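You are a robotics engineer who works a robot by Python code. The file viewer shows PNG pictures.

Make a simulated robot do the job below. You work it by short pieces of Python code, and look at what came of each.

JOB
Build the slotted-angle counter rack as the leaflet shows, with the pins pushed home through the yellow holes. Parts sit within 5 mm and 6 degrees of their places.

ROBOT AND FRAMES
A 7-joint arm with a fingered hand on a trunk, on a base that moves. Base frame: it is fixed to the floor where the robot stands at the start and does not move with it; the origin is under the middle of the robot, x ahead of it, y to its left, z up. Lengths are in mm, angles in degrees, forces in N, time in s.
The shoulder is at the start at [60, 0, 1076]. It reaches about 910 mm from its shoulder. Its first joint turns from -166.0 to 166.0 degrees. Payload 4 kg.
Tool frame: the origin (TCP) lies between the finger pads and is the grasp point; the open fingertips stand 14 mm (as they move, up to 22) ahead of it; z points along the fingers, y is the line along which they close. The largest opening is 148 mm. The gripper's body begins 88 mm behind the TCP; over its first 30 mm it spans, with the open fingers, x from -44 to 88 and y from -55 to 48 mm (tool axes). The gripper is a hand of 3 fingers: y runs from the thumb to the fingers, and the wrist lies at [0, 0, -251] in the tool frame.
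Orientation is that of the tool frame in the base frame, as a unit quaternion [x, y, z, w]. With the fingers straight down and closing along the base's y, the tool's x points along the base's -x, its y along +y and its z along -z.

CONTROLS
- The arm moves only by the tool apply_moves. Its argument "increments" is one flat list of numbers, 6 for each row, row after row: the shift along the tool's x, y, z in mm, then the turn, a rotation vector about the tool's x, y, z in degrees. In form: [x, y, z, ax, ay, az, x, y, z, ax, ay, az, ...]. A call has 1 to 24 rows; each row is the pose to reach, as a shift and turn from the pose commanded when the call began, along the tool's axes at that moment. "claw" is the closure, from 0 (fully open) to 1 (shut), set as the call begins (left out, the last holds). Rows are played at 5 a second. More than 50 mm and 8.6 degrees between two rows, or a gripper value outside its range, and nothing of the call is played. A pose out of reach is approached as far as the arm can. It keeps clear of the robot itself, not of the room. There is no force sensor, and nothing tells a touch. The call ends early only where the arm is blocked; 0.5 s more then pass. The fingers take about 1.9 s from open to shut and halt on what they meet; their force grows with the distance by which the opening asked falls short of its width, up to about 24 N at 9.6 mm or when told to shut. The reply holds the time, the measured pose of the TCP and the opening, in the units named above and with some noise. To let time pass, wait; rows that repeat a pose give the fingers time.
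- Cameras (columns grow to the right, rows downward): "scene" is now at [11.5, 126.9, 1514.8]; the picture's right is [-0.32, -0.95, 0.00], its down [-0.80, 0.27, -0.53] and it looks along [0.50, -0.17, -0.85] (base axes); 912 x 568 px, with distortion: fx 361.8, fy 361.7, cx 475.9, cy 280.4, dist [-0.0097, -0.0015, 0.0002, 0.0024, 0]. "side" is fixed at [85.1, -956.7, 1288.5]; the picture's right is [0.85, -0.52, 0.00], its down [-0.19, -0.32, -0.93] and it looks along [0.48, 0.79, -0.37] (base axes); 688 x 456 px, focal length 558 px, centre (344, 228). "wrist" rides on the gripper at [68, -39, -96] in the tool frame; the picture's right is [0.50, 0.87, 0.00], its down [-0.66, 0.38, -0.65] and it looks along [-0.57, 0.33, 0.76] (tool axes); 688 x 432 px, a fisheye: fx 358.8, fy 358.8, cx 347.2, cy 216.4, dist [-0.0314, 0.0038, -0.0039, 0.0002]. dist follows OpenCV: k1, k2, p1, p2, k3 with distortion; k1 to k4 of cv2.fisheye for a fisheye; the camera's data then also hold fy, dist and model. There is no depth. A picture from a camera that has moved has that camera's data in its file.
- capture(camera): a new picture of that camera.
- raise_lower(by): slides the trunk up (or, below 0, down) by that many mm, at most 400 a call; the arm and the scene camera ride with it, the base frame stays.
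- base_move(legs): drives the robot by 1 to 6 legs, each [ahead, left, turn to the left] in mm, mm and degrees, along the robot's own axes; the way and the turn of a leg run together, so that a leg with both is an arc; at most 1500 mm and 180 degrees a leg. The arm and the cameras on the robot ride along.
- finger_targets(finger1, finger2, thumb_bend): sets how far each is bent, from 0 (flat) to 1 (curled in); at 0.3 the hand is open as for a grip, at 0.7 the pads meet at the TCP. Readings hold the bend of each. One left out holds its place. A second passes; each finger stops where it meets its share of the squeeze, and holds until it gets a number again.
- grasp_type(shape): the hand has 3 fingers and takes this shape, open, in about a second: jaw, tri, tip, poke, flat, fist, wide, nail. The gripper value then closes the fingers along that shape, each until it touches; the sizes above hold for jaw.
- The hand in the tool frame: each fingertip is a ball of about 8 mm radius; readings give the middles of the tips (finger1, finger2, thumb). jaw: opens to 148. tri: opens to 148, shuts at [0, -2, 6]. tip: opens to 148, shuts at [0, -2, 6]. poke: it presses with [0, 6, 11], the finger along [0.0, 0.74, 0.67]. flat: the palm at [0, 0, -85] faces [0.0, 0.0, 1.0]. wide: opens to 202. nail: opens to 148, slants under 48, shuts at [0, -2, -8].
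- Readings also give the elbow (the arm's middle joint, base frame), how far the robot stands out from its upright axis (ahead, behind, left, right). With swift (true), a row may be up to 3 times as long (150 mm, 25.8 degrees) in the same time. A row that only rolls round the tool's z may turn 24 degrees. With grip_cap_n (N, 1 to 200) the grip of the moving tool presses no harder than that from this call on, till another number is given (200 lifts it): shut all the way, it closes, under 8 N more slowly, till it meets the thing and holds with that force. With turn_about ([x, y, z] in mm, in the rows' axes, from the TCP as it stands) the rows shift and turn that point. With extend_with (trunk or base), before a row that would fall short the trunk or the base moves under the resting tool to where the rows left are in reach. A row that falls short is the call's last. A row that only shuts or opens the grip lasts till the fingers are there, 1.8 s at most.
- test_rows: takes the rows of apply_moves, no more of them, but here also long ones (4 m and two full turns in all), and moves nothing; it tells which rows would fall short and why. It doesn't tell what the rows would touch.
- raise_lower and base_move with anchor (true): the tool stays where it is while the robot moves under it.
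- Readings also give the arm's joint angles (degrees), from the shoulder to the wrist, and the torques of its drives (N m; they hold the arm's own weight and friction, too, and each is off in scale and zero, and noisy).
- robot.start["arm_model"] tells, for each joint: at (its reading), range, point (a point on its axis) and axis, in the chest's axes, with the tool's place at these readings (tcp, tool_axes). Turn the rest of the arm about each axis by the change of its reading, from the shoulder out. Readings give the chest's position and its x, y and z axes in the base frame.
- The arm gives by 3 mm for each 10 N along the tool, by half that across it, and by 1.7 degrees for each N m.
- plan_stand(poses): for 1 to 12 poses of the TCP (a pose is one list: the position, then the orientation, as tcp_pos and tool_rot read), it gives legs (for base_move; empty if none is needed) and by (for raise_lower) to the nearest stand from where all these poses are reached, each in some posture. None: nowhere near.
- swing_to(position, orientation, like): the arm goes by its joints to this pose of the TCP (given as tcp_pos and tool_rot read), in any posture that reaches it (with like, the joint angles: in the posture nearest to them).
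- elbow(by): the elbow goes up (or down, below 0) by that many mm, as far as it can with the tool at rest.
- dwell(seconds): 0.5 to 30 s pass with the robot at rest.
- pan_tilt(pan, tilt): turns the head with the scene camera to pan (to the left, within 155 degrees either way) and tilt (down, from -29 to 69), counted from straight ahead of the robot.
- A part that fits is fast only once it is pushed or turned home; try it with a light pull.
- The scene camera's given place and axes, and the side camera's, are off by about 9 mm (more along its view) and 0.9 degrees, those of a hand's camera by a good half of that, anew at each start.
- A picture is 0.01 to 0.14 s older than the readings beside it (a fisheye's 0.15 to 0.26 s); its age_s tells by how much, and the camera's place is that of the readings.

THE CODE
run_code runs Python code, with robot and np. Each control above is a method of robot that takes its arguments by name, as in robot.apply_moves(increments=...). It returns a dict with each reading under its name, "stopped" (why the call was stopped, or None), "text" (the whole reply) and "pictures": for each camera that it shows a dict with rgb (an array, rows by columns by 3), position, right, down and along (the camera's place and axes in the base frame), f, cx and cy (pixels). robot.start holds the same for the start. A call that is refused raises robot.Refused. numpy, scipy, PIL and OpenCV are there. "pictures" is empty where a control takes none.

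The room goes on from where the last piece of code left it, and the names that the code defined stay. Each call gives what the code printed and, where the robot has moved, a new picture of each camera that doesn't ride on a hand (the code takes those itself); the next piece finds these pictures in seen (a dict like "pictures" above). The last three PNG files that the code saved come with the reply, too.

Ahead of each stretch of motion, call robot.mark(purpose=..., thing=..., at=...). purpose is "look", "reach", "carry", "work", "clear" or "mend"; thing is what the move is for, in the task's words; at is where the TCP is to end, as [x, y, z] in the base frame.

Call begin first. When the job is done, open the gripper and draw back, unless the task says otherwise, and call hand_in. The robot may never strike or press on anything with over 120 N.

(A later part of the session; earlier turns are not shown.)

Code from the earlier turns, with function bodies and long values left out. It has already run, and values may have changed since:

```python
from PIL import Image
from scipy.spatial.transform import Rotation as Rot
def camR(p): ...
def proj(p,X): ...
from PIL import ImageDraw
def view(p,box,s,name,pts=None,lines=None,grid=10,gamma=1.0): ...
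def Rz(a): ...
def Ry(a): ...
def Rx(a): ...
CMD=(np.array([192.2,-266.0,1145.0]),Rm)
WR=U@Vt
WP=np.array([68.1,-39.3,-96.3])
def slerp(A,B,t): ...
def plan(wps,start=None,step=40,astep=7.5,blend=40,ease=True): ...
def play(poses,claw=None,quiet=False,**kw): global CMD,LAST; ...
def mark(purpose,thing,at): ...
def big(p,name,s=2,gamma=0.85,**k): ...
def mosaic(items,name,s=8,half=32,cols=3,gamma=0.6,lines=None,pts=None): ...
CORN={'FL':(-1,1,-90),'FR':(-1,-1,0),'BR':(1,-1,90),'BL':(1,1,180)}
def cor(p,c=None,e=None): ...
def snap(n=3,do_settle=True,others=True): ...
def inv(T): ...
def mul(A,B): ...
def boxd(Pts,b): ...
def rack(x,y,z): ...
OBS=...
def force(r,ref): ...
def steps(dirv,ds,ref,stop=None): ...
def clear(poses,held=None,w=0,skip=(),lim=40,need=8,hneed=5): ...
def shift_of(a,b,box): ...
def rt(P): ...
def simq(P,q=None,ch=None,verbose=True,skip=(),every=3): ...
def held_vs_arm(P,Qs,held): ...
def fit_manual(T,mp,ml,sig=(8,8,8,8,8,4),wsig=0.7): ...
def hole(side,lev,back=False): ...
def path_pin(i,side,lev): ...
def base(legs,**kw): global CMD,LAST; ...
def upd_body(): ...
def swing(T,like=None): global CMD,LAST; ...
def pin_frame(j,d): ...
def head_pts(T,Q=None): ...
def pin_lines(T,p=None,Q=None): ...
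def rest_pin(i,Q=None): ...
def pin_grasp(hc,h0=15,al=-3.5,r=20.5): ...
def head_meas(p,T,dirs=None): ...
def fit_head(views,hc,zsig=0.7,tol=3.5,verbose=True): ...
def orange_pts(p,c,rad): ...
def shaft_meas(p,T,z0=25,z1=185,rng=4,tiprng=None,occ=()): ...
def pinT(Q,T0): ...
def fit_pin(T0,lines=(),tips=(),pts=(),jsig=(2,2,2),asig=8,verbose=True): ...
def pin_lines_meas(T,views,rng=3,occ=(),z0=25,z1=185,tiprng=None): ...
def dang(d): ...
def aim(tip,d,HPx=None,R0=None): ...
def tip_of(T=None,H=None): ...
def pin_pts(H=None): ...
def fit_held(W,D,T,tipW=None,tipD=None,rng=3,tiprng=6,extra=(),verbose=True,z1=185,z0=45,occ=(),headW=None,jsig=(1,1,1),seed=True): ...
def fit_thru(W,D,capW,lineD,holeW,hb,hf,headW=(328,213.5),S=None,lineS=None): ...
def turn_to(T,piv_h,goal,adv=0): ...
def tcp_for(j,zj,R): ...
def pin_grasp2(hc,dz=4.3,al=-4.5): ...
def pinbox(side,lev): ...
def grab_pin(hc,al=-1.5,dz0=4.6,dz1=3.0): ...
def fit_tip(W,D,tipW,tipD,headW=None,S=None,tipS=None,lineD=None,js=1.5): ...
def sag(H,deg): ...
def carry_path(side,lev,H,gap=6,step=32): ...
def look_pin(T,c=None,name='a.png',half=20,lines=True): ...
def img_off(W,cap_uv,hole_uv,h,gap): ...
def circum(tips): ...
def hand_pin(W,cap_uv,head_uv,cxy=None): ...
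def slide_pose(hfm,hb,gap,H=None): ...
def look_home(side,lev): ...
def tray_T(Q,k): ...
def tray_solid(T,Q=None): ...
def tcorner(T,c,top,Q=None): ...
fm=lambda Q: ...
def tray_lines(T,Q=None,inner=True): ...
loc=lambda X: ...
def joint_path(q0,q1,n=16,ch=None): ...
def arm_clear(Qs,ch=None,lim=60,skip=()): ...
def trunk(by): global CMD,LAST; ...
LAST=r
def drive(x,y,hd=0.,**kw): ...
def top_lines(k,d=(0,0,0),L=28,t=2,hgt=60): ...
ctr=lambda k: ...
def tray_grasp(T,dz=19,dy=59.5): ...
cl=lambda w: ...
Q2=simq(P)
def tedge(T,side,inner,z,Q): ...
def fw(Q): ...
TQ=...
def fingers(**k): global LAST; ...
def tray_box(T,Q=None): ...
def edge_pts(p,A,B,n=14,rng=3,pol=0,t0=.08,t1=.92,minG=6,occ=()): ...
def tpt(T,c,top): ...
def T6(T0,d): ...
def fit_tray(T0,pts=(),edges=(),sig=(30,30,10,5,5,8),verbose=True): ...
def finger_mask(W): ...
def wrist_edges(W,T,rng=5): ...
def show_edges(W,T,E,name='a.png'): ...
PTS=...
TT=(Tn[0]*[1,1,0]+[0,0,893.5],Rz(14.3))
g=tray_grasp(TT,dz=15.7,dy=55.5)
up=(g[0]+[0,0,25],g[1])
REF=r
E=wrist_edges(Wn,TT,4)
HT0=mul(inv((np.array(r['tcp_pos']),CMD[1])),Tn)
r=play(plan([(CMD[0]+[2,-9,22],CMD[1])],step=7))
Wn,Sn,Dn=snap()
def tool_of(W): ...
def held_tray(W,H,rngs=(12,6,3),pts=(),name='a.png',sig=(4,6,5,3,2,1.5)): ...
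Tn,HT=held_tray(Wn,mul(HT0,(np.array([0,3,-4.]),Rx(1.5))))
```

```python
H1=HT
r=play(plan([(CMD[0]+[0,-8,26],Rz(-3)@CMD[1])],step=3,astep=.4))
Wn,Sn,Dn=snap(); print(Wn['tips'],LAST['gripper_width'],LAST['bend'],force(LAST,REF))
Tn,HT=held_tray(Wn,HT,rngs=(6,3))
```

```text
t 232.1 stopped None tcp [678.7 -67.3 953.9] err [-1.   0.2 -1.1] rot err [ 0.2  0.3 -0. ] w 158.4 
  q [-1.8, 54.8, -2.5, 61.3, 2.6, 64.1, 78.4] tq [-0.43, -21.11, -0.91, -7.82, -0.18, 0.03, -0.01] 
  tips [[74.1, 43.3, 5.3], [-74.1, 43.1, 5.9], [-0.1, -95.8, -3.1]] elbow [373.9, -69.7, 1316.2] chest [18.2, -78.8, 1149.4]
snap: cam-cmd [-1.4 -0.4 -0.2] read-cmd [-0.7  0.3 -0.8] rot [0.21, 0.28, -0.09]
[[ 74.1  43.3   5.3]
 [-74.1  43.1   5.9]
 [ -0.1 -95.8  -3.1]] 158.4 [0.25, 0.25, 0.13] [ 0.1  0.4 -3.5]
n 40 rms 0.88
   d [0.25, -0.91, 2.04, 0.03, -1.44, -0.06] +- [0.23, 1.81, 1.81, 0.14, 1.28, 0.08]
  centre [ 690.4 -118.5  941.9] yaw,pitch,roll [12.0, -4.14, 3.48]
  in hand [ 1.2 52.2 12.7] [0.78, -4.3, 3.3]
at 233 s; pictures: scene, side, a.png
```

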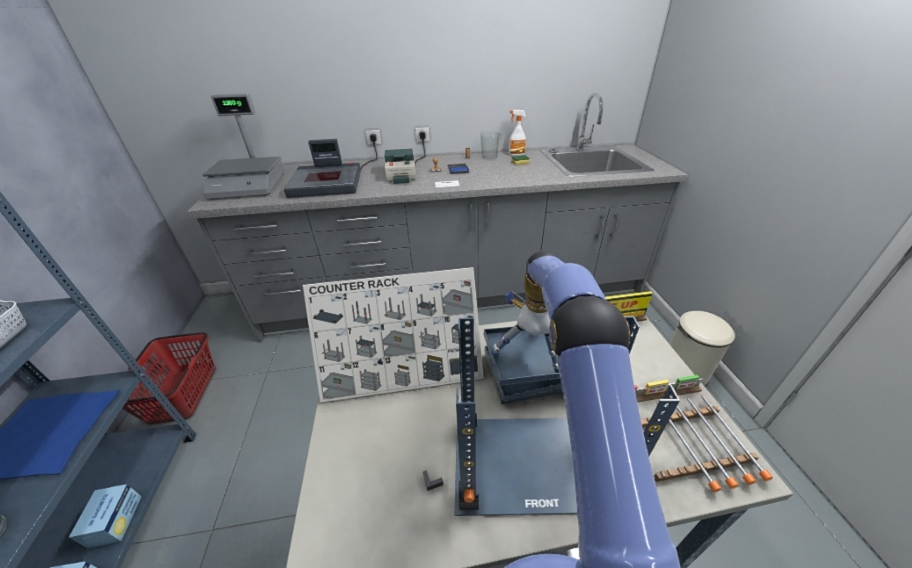

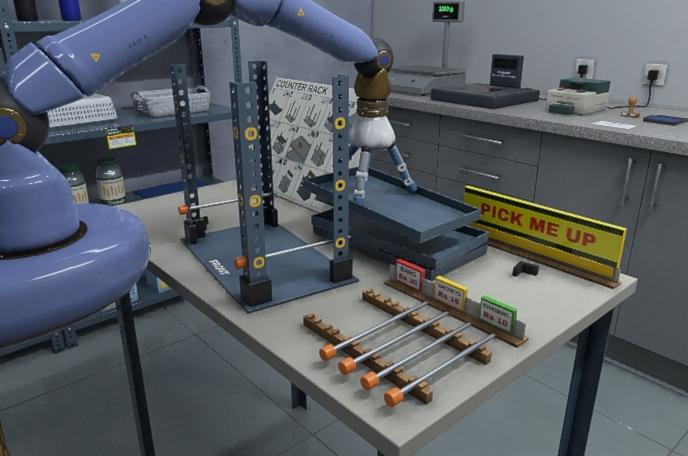

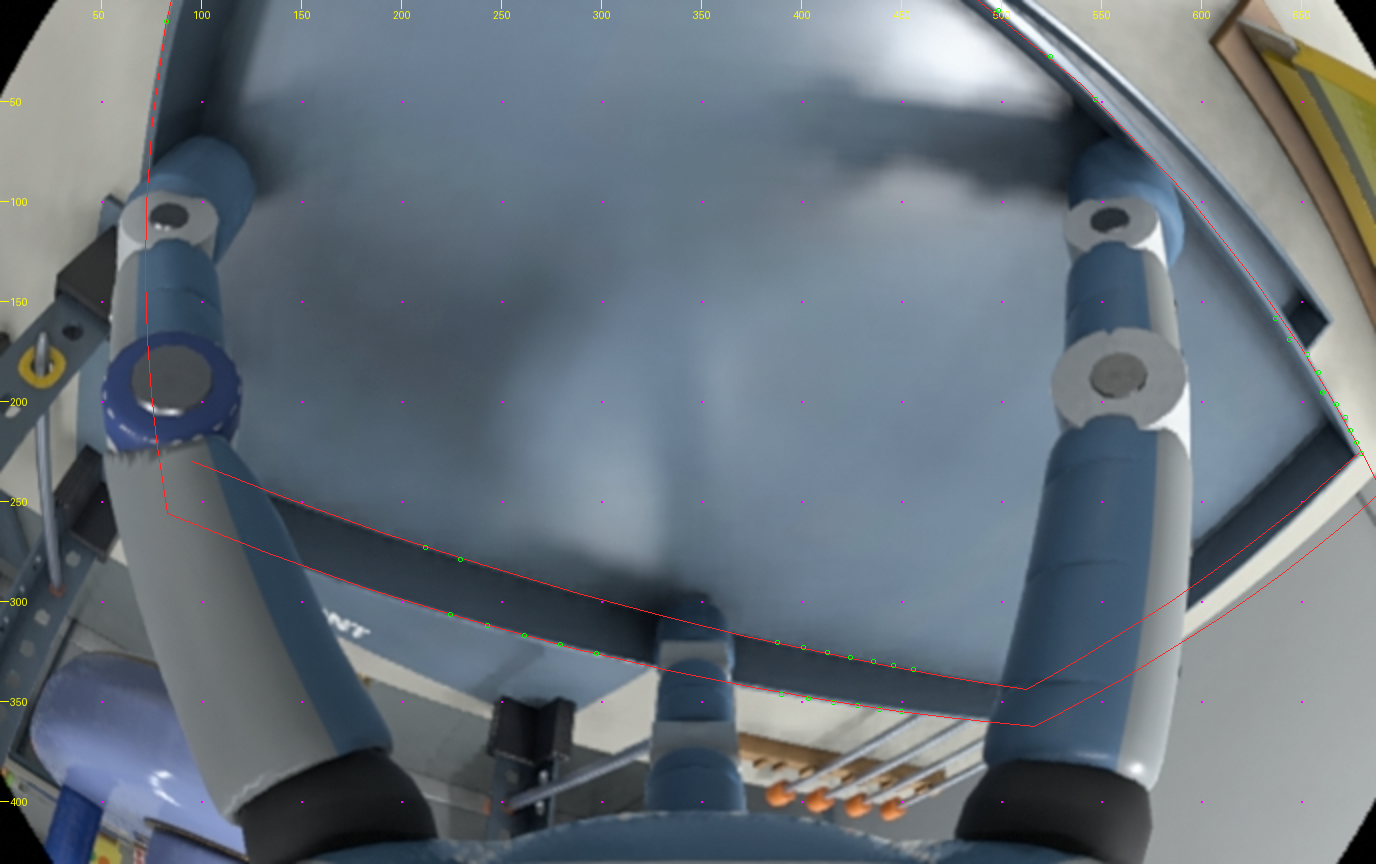

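```python
Tn,HT=held_tray(Wn,mul(H1,(np.array([0,3.5,-1.5]),Rx(1.2))),rngs=(6,4,3),sig=(3,4,3,2,1,1))
view(cor(Dn),(290,140,490,275),6.5,'b.png',gamma=.75,lines=tray_lines(Tn))
def depth(W,H):
    "how far each fingertip's middle lies under the rim, and its place along the tray"
    return np.array([(np.array(t)-H[0])@H[1]-[0,0,TQ['H']] for t in W['tips']])
print(depth(Wn,HT))
```

```text
n 50 rms 0.92
   d [0.01, -0.1, 0.02, 0.05, -0.05, 0.01] +- [0.1, 0.32, 0.17, 0.13, 0.15, 0.08]
  centre [ 688.9 -112.1  935.7] yaw,pitch,roll [12.35, 0.68, 3.63]
  in hand [ 0.9 45.6 18.9] [1.11, 0.52, 3.44]
[[ 73.1   1.8  -7.5]
 [-75.    4.7  -9.6]
 [  1.6 142.5  -8.2]]
at 233 s; pictures: a.png, b.png
```

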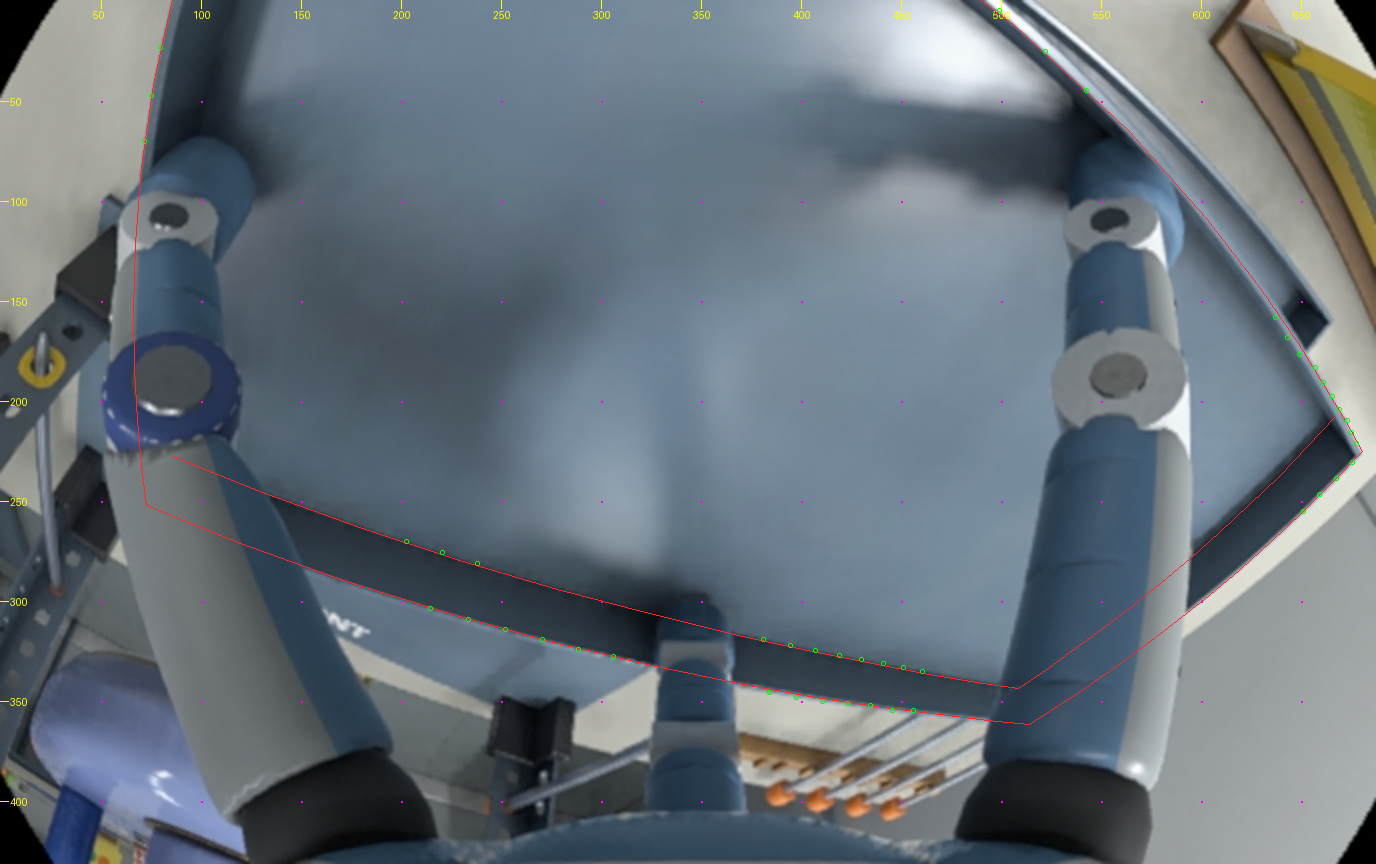

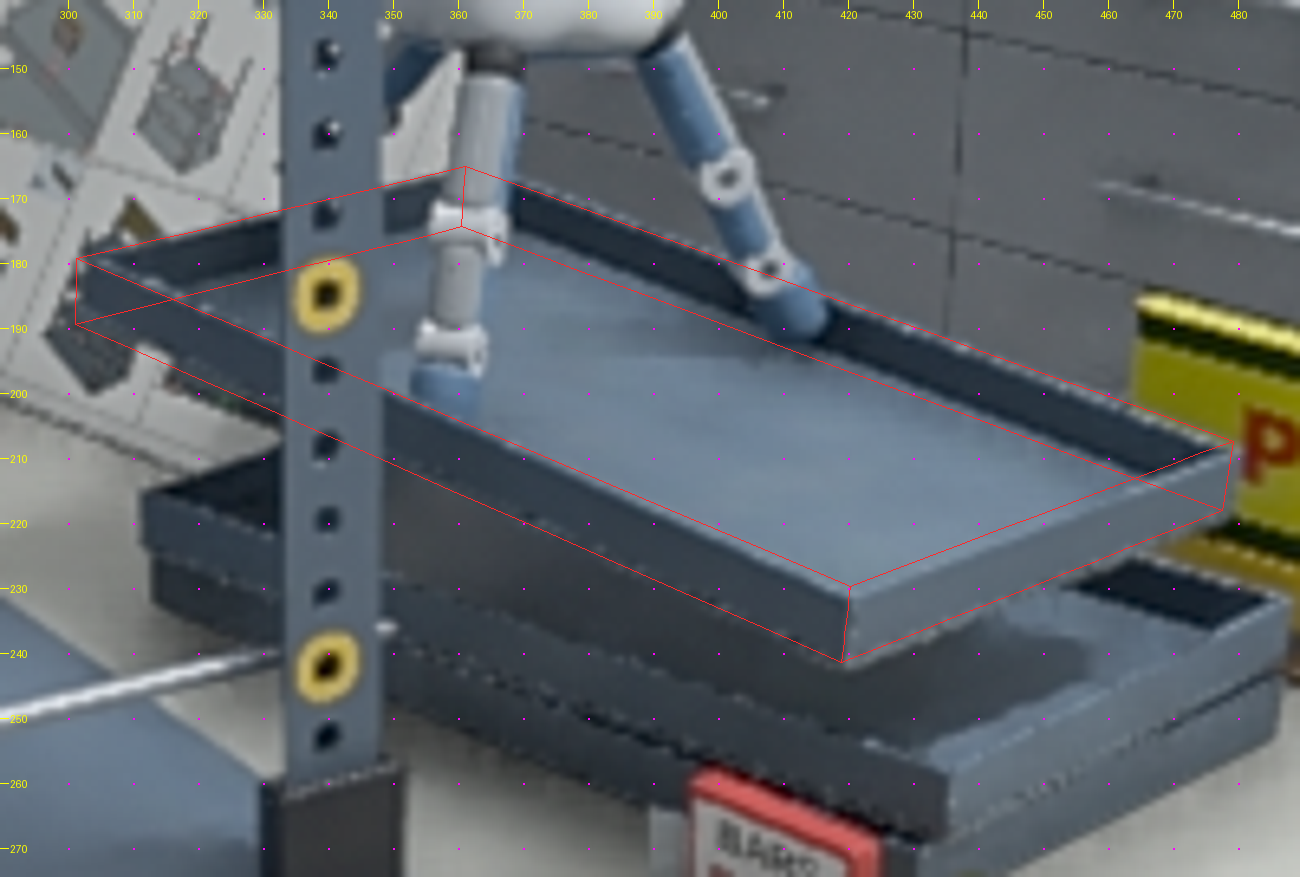

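```python
H2=HT; Wa,Da=Wn,Dn
LAST=robot.dwell(seconds=2.0)
Wn,Sn,Dn=snap(do_settle=False); print(LAST['clock'],Wn['tips'],LAST['gripper_width'],LAST['bend'],force(LAST,REF))
Tn,HT=held_tray(Wn,HT,rngs=(4,3),sig=(3,4,3,2,1,1)); print(depth(Wn,HT))
print(shift_of(Da,Dn,(400,215,440,245)),shift_of(Da,Dn,(295,172,330,198)),shift_of(Wa,Wn,(380,300,480,370)),shift_of(Wa,Wn,(610,190,684,300)))
```

```text
snap: cam-cmd [-1.4 -0.4 -0.2] read-cmd [-0.7  0.3 -0.8] rot [0.21, 0.28, -0.08]
236.9 [[ 74.1  43.3   5.3]
 [-74.1  43.1   5.9]
 [ -0.1 -95.8  -3.1]] 158.4 [0.25, 0.25, 0.13] [ 0.2  0.4 -3.5]
n 50 rms 0.91
   d [0.04, -0.08, 0.03, 0.03, -0.03, 0.02] +- [0.1, 0.32, 0.17, 0.13, 0.15, 0.08]
  centre [ 688.8 -112.1  935.7] yaw,pitch,roll [12.33, 0.68, 3.63]
  in hand [ 0.9 45.6 18.9] [1.09, 0.52, 3.44]
[[ 73.1   1.8  -7.5]
 [-75.    4.7  -9.6]
 [  1.5 142.5  -8.2]]
[-0.029999999329447746, 0.0] [-0.0, -0.019999999552965164] [0.009999999776482582, 0.05000000074505806] [-0.07999999821186066, 0.07999999821186066]
at 237 s; pictures: scene, side, a.png
```

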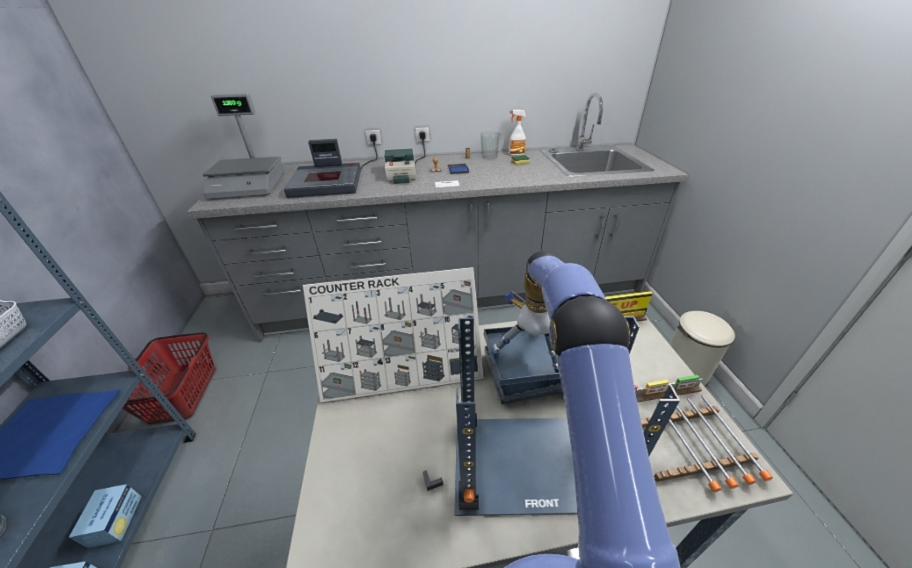

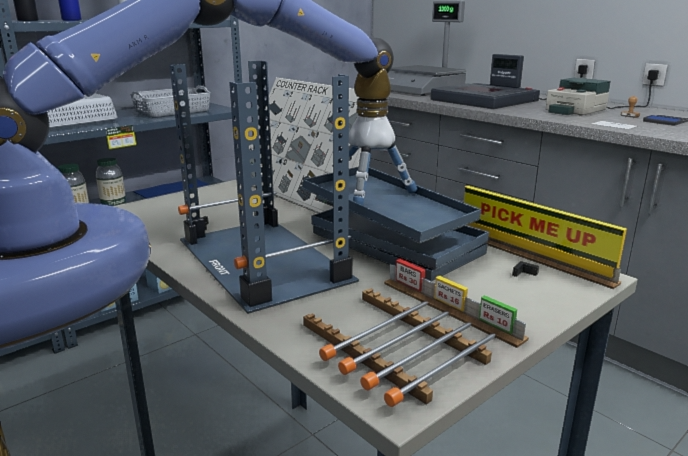

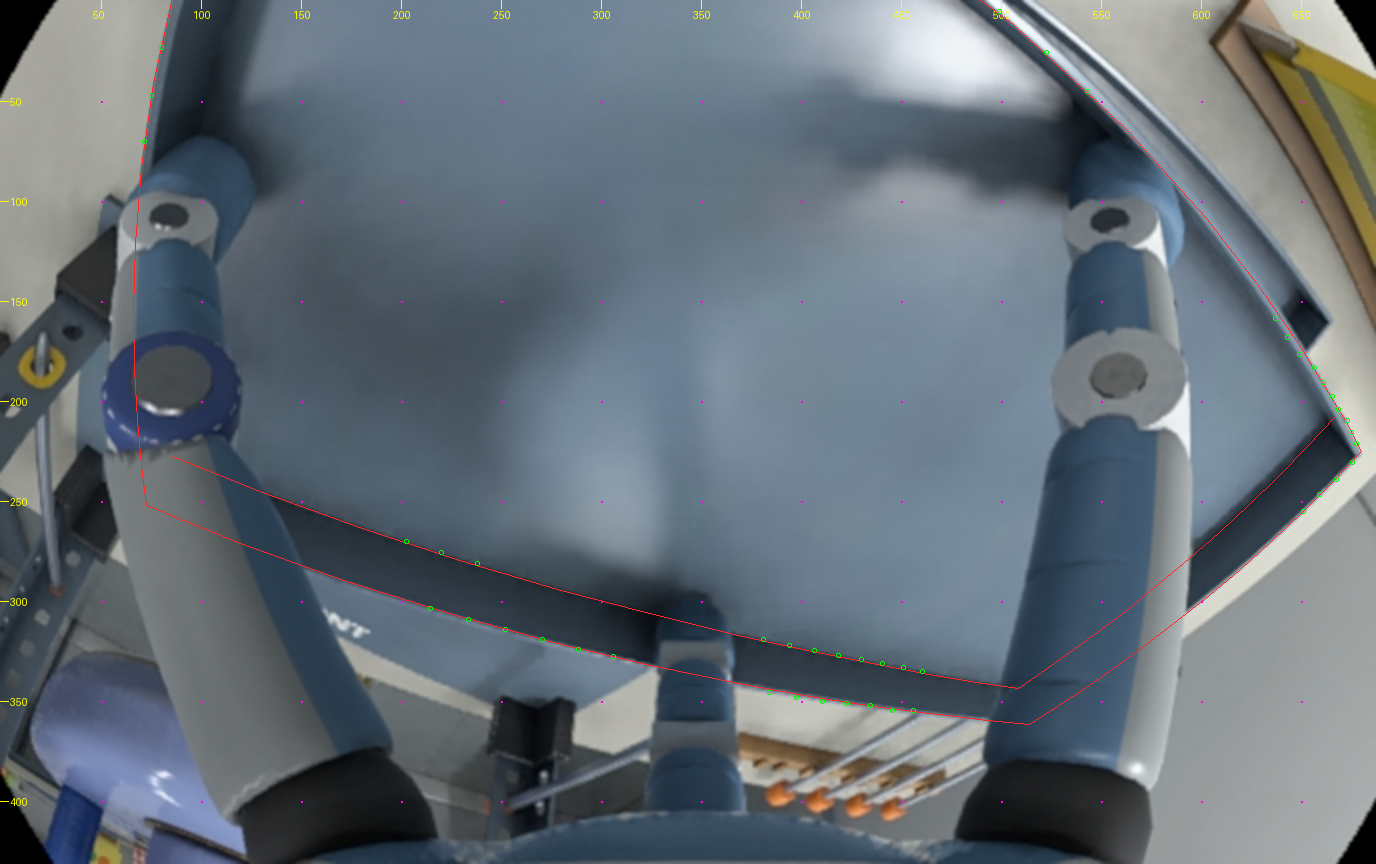

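```python
def tray_pts(H):
    a,b=TQ['ab']; e=[(x,y) for x in(-a,a) for y in np.linspace(-b,b,40)]+[(x,y) for y in(-b,b) for x in np.linspace(-a,a,22)]
    return np.array([(x,y,z) for x,y in e for z in(2,21.6)])@H[1].T+H[0]
HTc=mul(inv(CMD),Tn)
tgo=lambda c,yaw=1.2,pitch=0,roll=0,H=None:mul((np.array(c,float),Rz(yaw)@Ry(pitch)@Rx(roll)),inv(H or HTc))
def tray_carry(z_end=1201.):
    c0=mul(CMD,HTc)[0]; ce=rack(0,0,0)
    W=[(*tgo([668,-108,c0[2]+90],4),50),(*tgo([645,-85,1130],1.2,-2,1),40),(*tgo([640,-70,1220],1.2,-4,1),18),(*tgo([560,-60,1220],1.2,-1,1),30),(*tgo([ce[0],ce[1],1214]),6),tgo([ce[0],ce[1],z_end])]
    return plan(W,step=24,astep=3)
P=tray_carry()
print(np.array([mul(T_,HTc)[0] for T_ in P]))
clear(P,held=tray_pts(HTc),w=160,skip=('trays',),hneed=3); Q2=simq(P); print('min q4',Q2[:,3].min()); arm_clear(Q2); held_vs_arm(P,Q2,tray_pts(HTc)); rt(P)
```

```text
[[ 686.1 -111.6  947.9]
 [ 680.4 -110.6  972.2]
 [ 674.9 -109.2  996.4]
 [ 669.4 -106.8 1020.2]
 [ 664.1 -103.3 1043.6]
 [ 659.   -98.9 1066.7]
 [ 654.   -94.  1089.4]
 [ 649.4  -89.1 1112.2]
 [ 645.9  -84.5 1135.4]
 [ 643.5  -80.3 1158.7]
 [ 642.1  -76.3 1182.2]
 [ 640.6  -72.4 1205.7]
 [ 624.4  -68.1 1219.9]
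 [ 600.4  -65.1 1220. ]
 [ 576.4  -62.2 1219.9]
 [ 552.5  -60.1 1219.4]
 [ 528.5  -58.9 1218.3]
 [ 504.6  -58.1 1217.1]
 [ 480.7  -57.3 1215.8]
 [ 456.9  -56.5 1214.6]
 [ 446.2  -56.1 1208.2]
 [ 446.2  -56.1 1201. ]]
22 rows; clearances {('leaflet', 'held'): (-1, 0.5), ('postBR', 'held'): (7, 21.0), ('postBL', 'held'): (7, 21.0), ('postBL', 'hand'): (22, 17.0, 15), ('postFL', 'held'): (7, 21.0), ('postFR', 'held'): (7, 21.0)}
Traceback (most recent call last):
  File "code150", line 12, in <module>
    clear(P,held=tray_pts(HTc),w=160,skip=('trays',),hneed=3); Q2=simq(P); print('min q4',Q2[:,3].min()); arm_clear(Q2); held_vs_arm(P,Q2,tray_pts(HTc)); rt(P)
    ~~~~~^^^^^^^^^^^^^^^^^^^^^^^^^^^^^^^^^^^^^^^^^^^^^^^^^^^^
  File "code39", line 15, in clear
    assert all(v[0]>=(need if k[1]=='hand' else hneed) for k,v in res.items()),'TOO CLOSE'
           ~~~^^^^^^^^^^^^^^^^^^^^^^^^^^^^^^^^^^^^^^^^^^^^^^^^^^^^^^^^^^^^^^^^
AssertionError: TOO CLOSE
at 237 s; pictures: none, as the robot has not moved
```

```python
A_,B_=np.array([671,54.5,851.]),np.array([815.4,80.4,1115.2]); ez=(B_-A_)/np.linalg.norm(B_-A_); ey=Rz(10.4)@[0,1,0]; ey-=ez*(ey@ez); ey/=np.linalg.norm(ey)
OBS['leaflet']=((A_+B_)/2+ey*212,np.c_[np.cross(ey,ez),ey,ez],np.array([3,212,np.linalg.norm(B_-A_)/2]))
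def tray_carry(z_end=1201.):
    c0=mul(CMD,HTc)[0]; ce=rack(0,0,0)
    W=[(*tgo([676,-124,c0[2]+50],5,0,1.5),25),(*tgo([648,-95,1130],1.2,-2,1),50),(*tgo([640,-70,1220],1.2,-4,1),18),(*tgo([560,-60,1220],1.2,-1,1),30),(*tgo([ce[0],ce[1],1214]),6),tgo([ce[0],ce[1],z_end])]
    return plan(W,step=24,astep=3)
P=tray_carry()
clear([CMD]+P,held=tray_pts(HTc),w=160,skip=('trays',),hneed=3); print([round(boxd(tray_pts(HTc)@T_[1].T+T_[0],OBS['leaflet']).min()) for T_ in [CMD]+P[:9]])
Q2=simq(P); print('min q4',Q2[:,3].min()); arm_clear(Q2); held_vs_arm(P,Q2,tray_pts(HTc)); rt(P)
```

```text
24 rows; clearances {('leaflet', 'held'): (9, 0.0), ('postBR', 'held'): (7, 23.0), ('postBL', 'held'): (7, 23.0), ('postBL', 'hand'): (22, 19.0, 15), ('postFR', 'held'): (7, 23.0), ('postFL', 'held'): (7, 23.0)}
[9, 12, 19, 25, 29, 35, 44, 55, 67, 79]
0 [-2 53 -3 62  2 64 80] err 0.0 elbow [ 370.  -67. 1321.]
3 [-4 46 -6 64  2 69 87] err 0.0 elbow [ 347.  -61. 1355.]
6 [-6 41 -6 62  2 75 90] err 0.0 elbow [ 324.  -55. 1382.]
9 [-8 37 -7 57  1 83 92] err 0.0 elbow [ 307.  -50. 1397.]
12 [-9 36 -7 47  1 93 95] err 0.0 elbow [ 303.  -44. 1400.]
15 [-13  23  -7  66   0  89  97] err 0.0 elbow [ 242.  -45. 1444.]
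18 [-16  11  -6  83  -2  85 100] err 0.0 elbow [ 176.  -54. 1473.]
21 [-18   2  -5  96  -4  82 103] err 0.0 elbow [ 125.  -67. 1485.]
22 [-18   2  -5  97  -4  81 103] err 0.0 elbow [ 126.  -66. 1485.]
forearm clearance {} max q4 97
min q4 46.6462960591838
arm clearance {}
held vs arm (189, 12)
every row is in reach
at 239 s; pictures: scene, side
```

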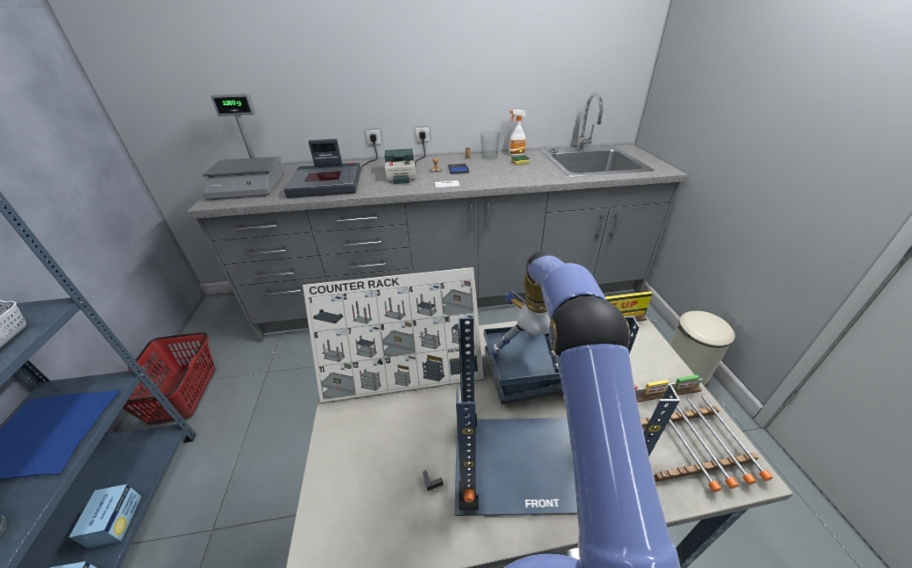

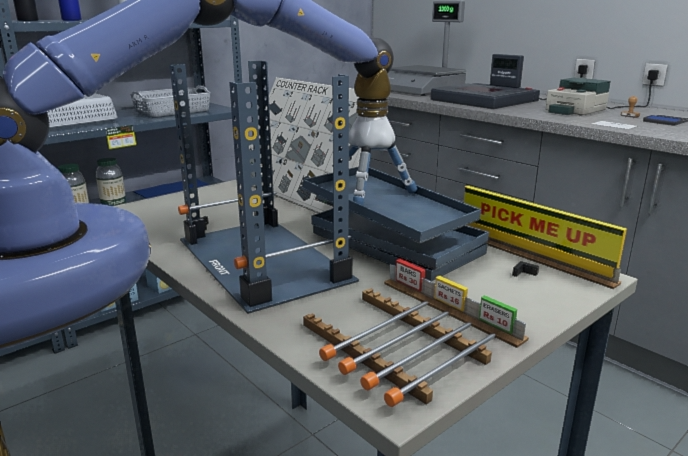

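```python
P=tray_carry(1203.); mark('carry','tray',P[-1][0]); play(P)
Wn,Sn,Dn=snap(); print(Wn['tips'],LAST['gripper_width'],LAST['bend'])
Tn,HT=held_tray(Wn,HT,rngs=(6,4,3),sig=(3,4,3,2,1,1)); print(depth(Wn,HT))
L=tray_lines(Tn)
view(cor(Dn),(155,30,365,110),6.5,'b.png',gamma=.75,lines=L); big(cor(Sn),'c.png',s=1.6)
```

```text
t 244.3 stopped None tcp [ 444.2   -9.5 1219. ] err [-1.4  0.  -0.4] rot err [ 0.4 -0.2 -0.2] w 158.4 
  q [-16.2, 1.9, -3.8, 97.4, -3.2, 80.5, 103.3] tq [0.01, -8.58, -0.78, -7.61, -0.19, 0.0, -0.06] 
  tips [[74.1, 43.3, 5.3], [-74.1, 43.1, 5.9], [-0.1, -95.8, -3.1]] elbow [124.2, -68.4, 1485.2] chest [17.8, -78.8, 1149.7]
snap: cam-cmd [-1.8  0.3 -0.6] read-cmd [-1.2  0.3 -0.6] rot [0.48, -0.1, -0.17]
[[ 74.1  43.3   5.3]
 [-74.1  43.1   5.9]
 [ -0.1 -95.8  -3.1]] 158.4 [0.25, 0.25, 0.13]
n 45 rms 0.53
   d [0.0, 0.0, -0.0, -0.0, 0.0, -0.0] +- [0.09, 0.33, 0.2, 0.14, 0.15, 0.08]
  centre [ 445.7  -59.9 1202.4] yaw,pitch,roll [0.58, -0.67, 1.72]
  in hand [ 0.5 49.5 19.6] [0.5, 0.11, 5.01]
[[ 73.6   6.8  -7.7]
 [-74.6   8.2  -8.8]
 [  0.6 146.7 -11.7]]
at 245 s; pictures: scene, side, a.png, b.png, c.png
```

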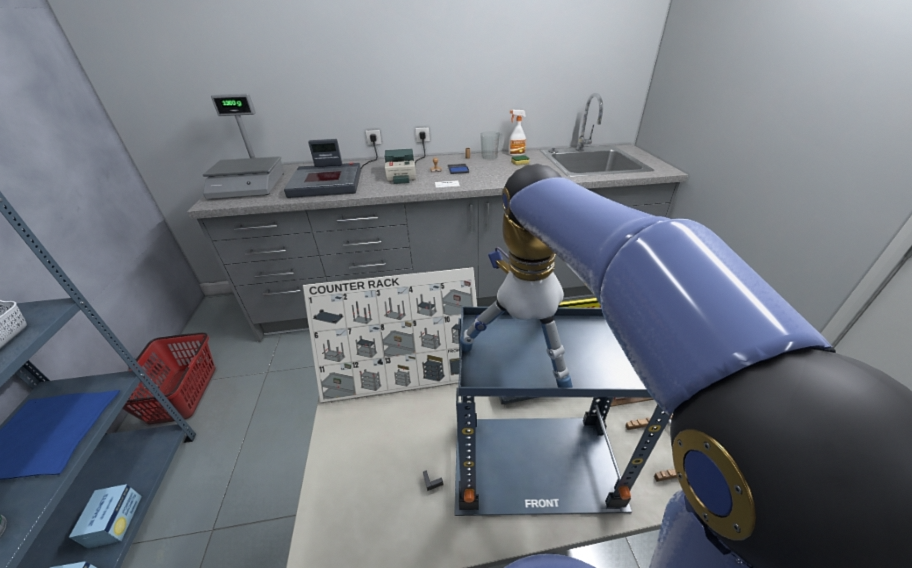

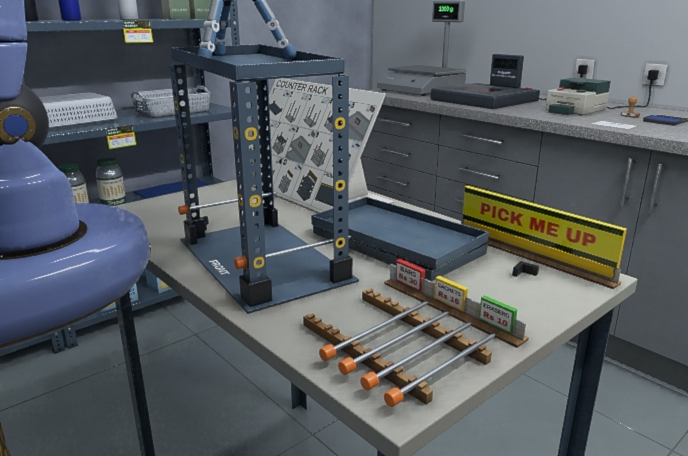

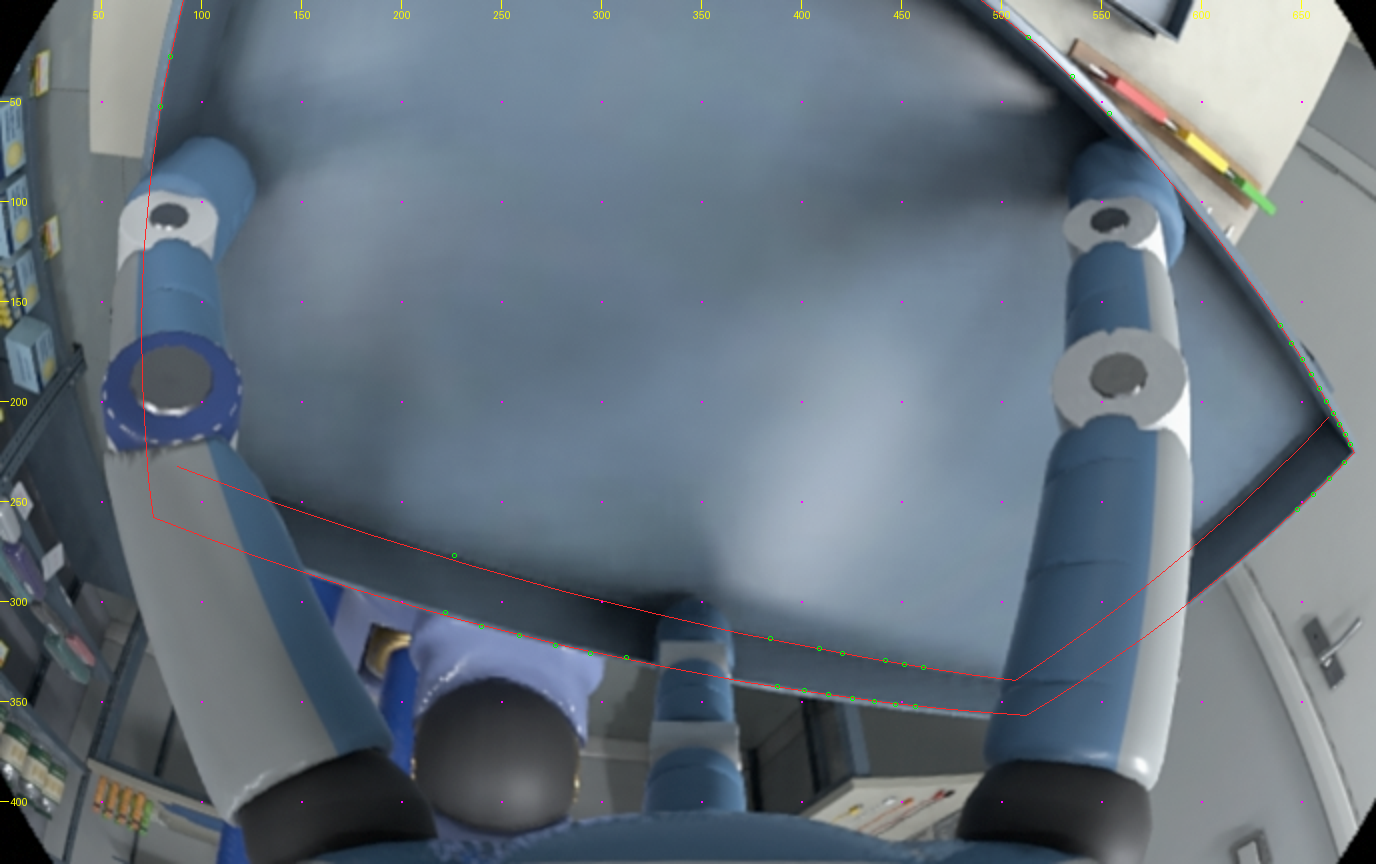

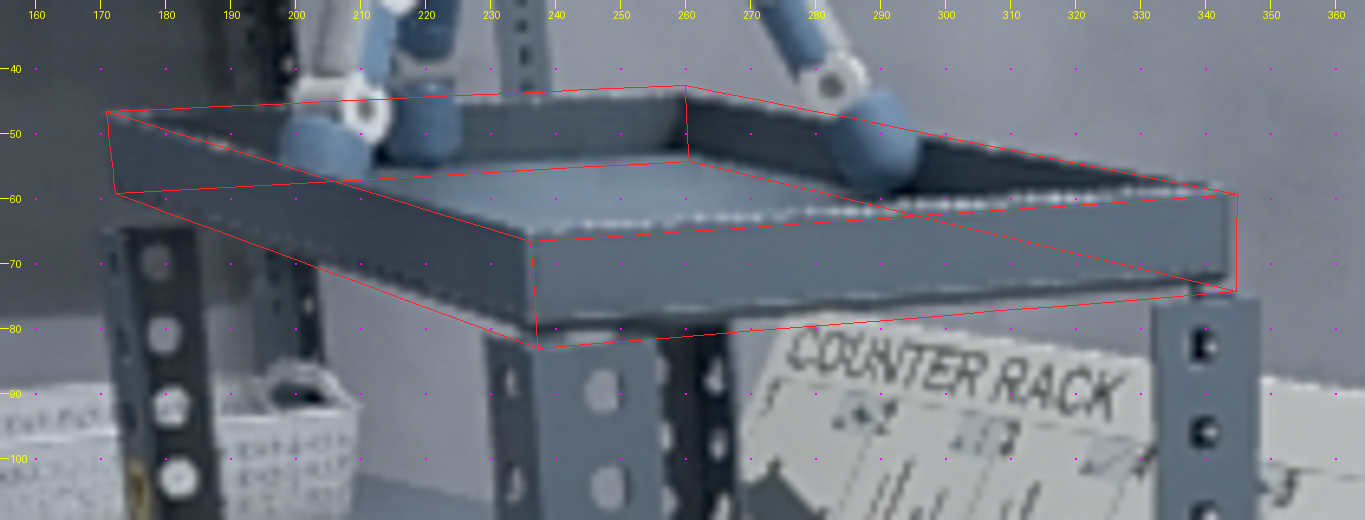

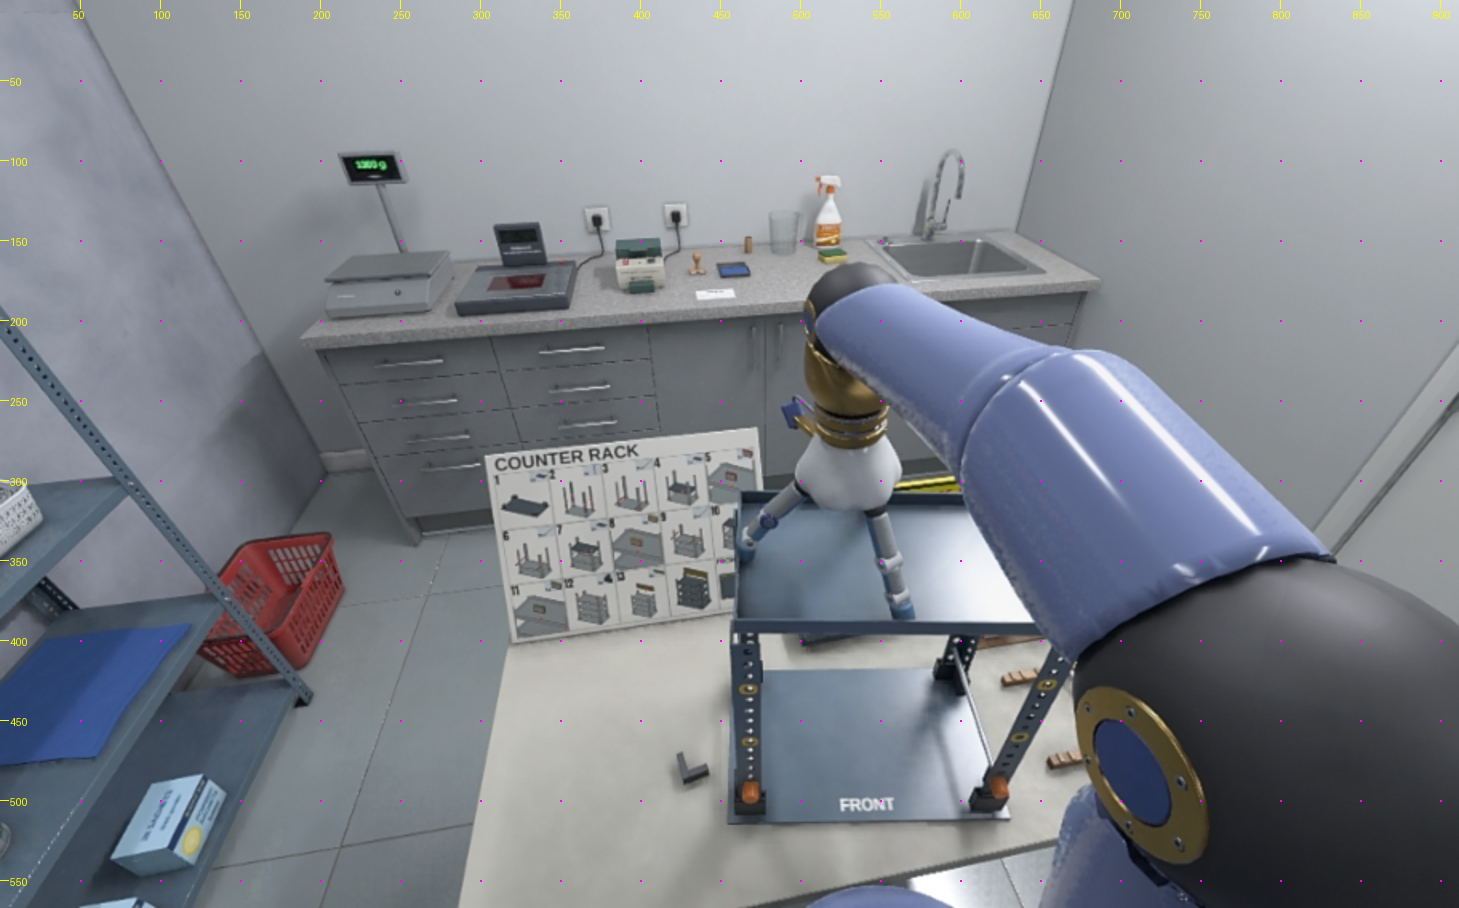

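```python
PL=sum([top_lines(k,t=3,hgt=20) for k in CORN],[])
mosaic([(cor(Dn),c) for c in [(176,57),(260,50),(238,75),(340,68)]],'a.png',s=17,half=17,cols=2,gamma=.7)
mosaic([(cor(Sn),c) for c in [(466,315),(596,315),(465,395),(655,398)]],'b.png',s=17,half=17,cols=2,gamma=.7)
mosaic([(cor(Wn),c) for c in [(658,192)]],'c.png',s=14,half=28,cols=1,gamma=.7,lines=PL)
```

```text
at 245 s; pictures: a.png, b.png, c.png
```

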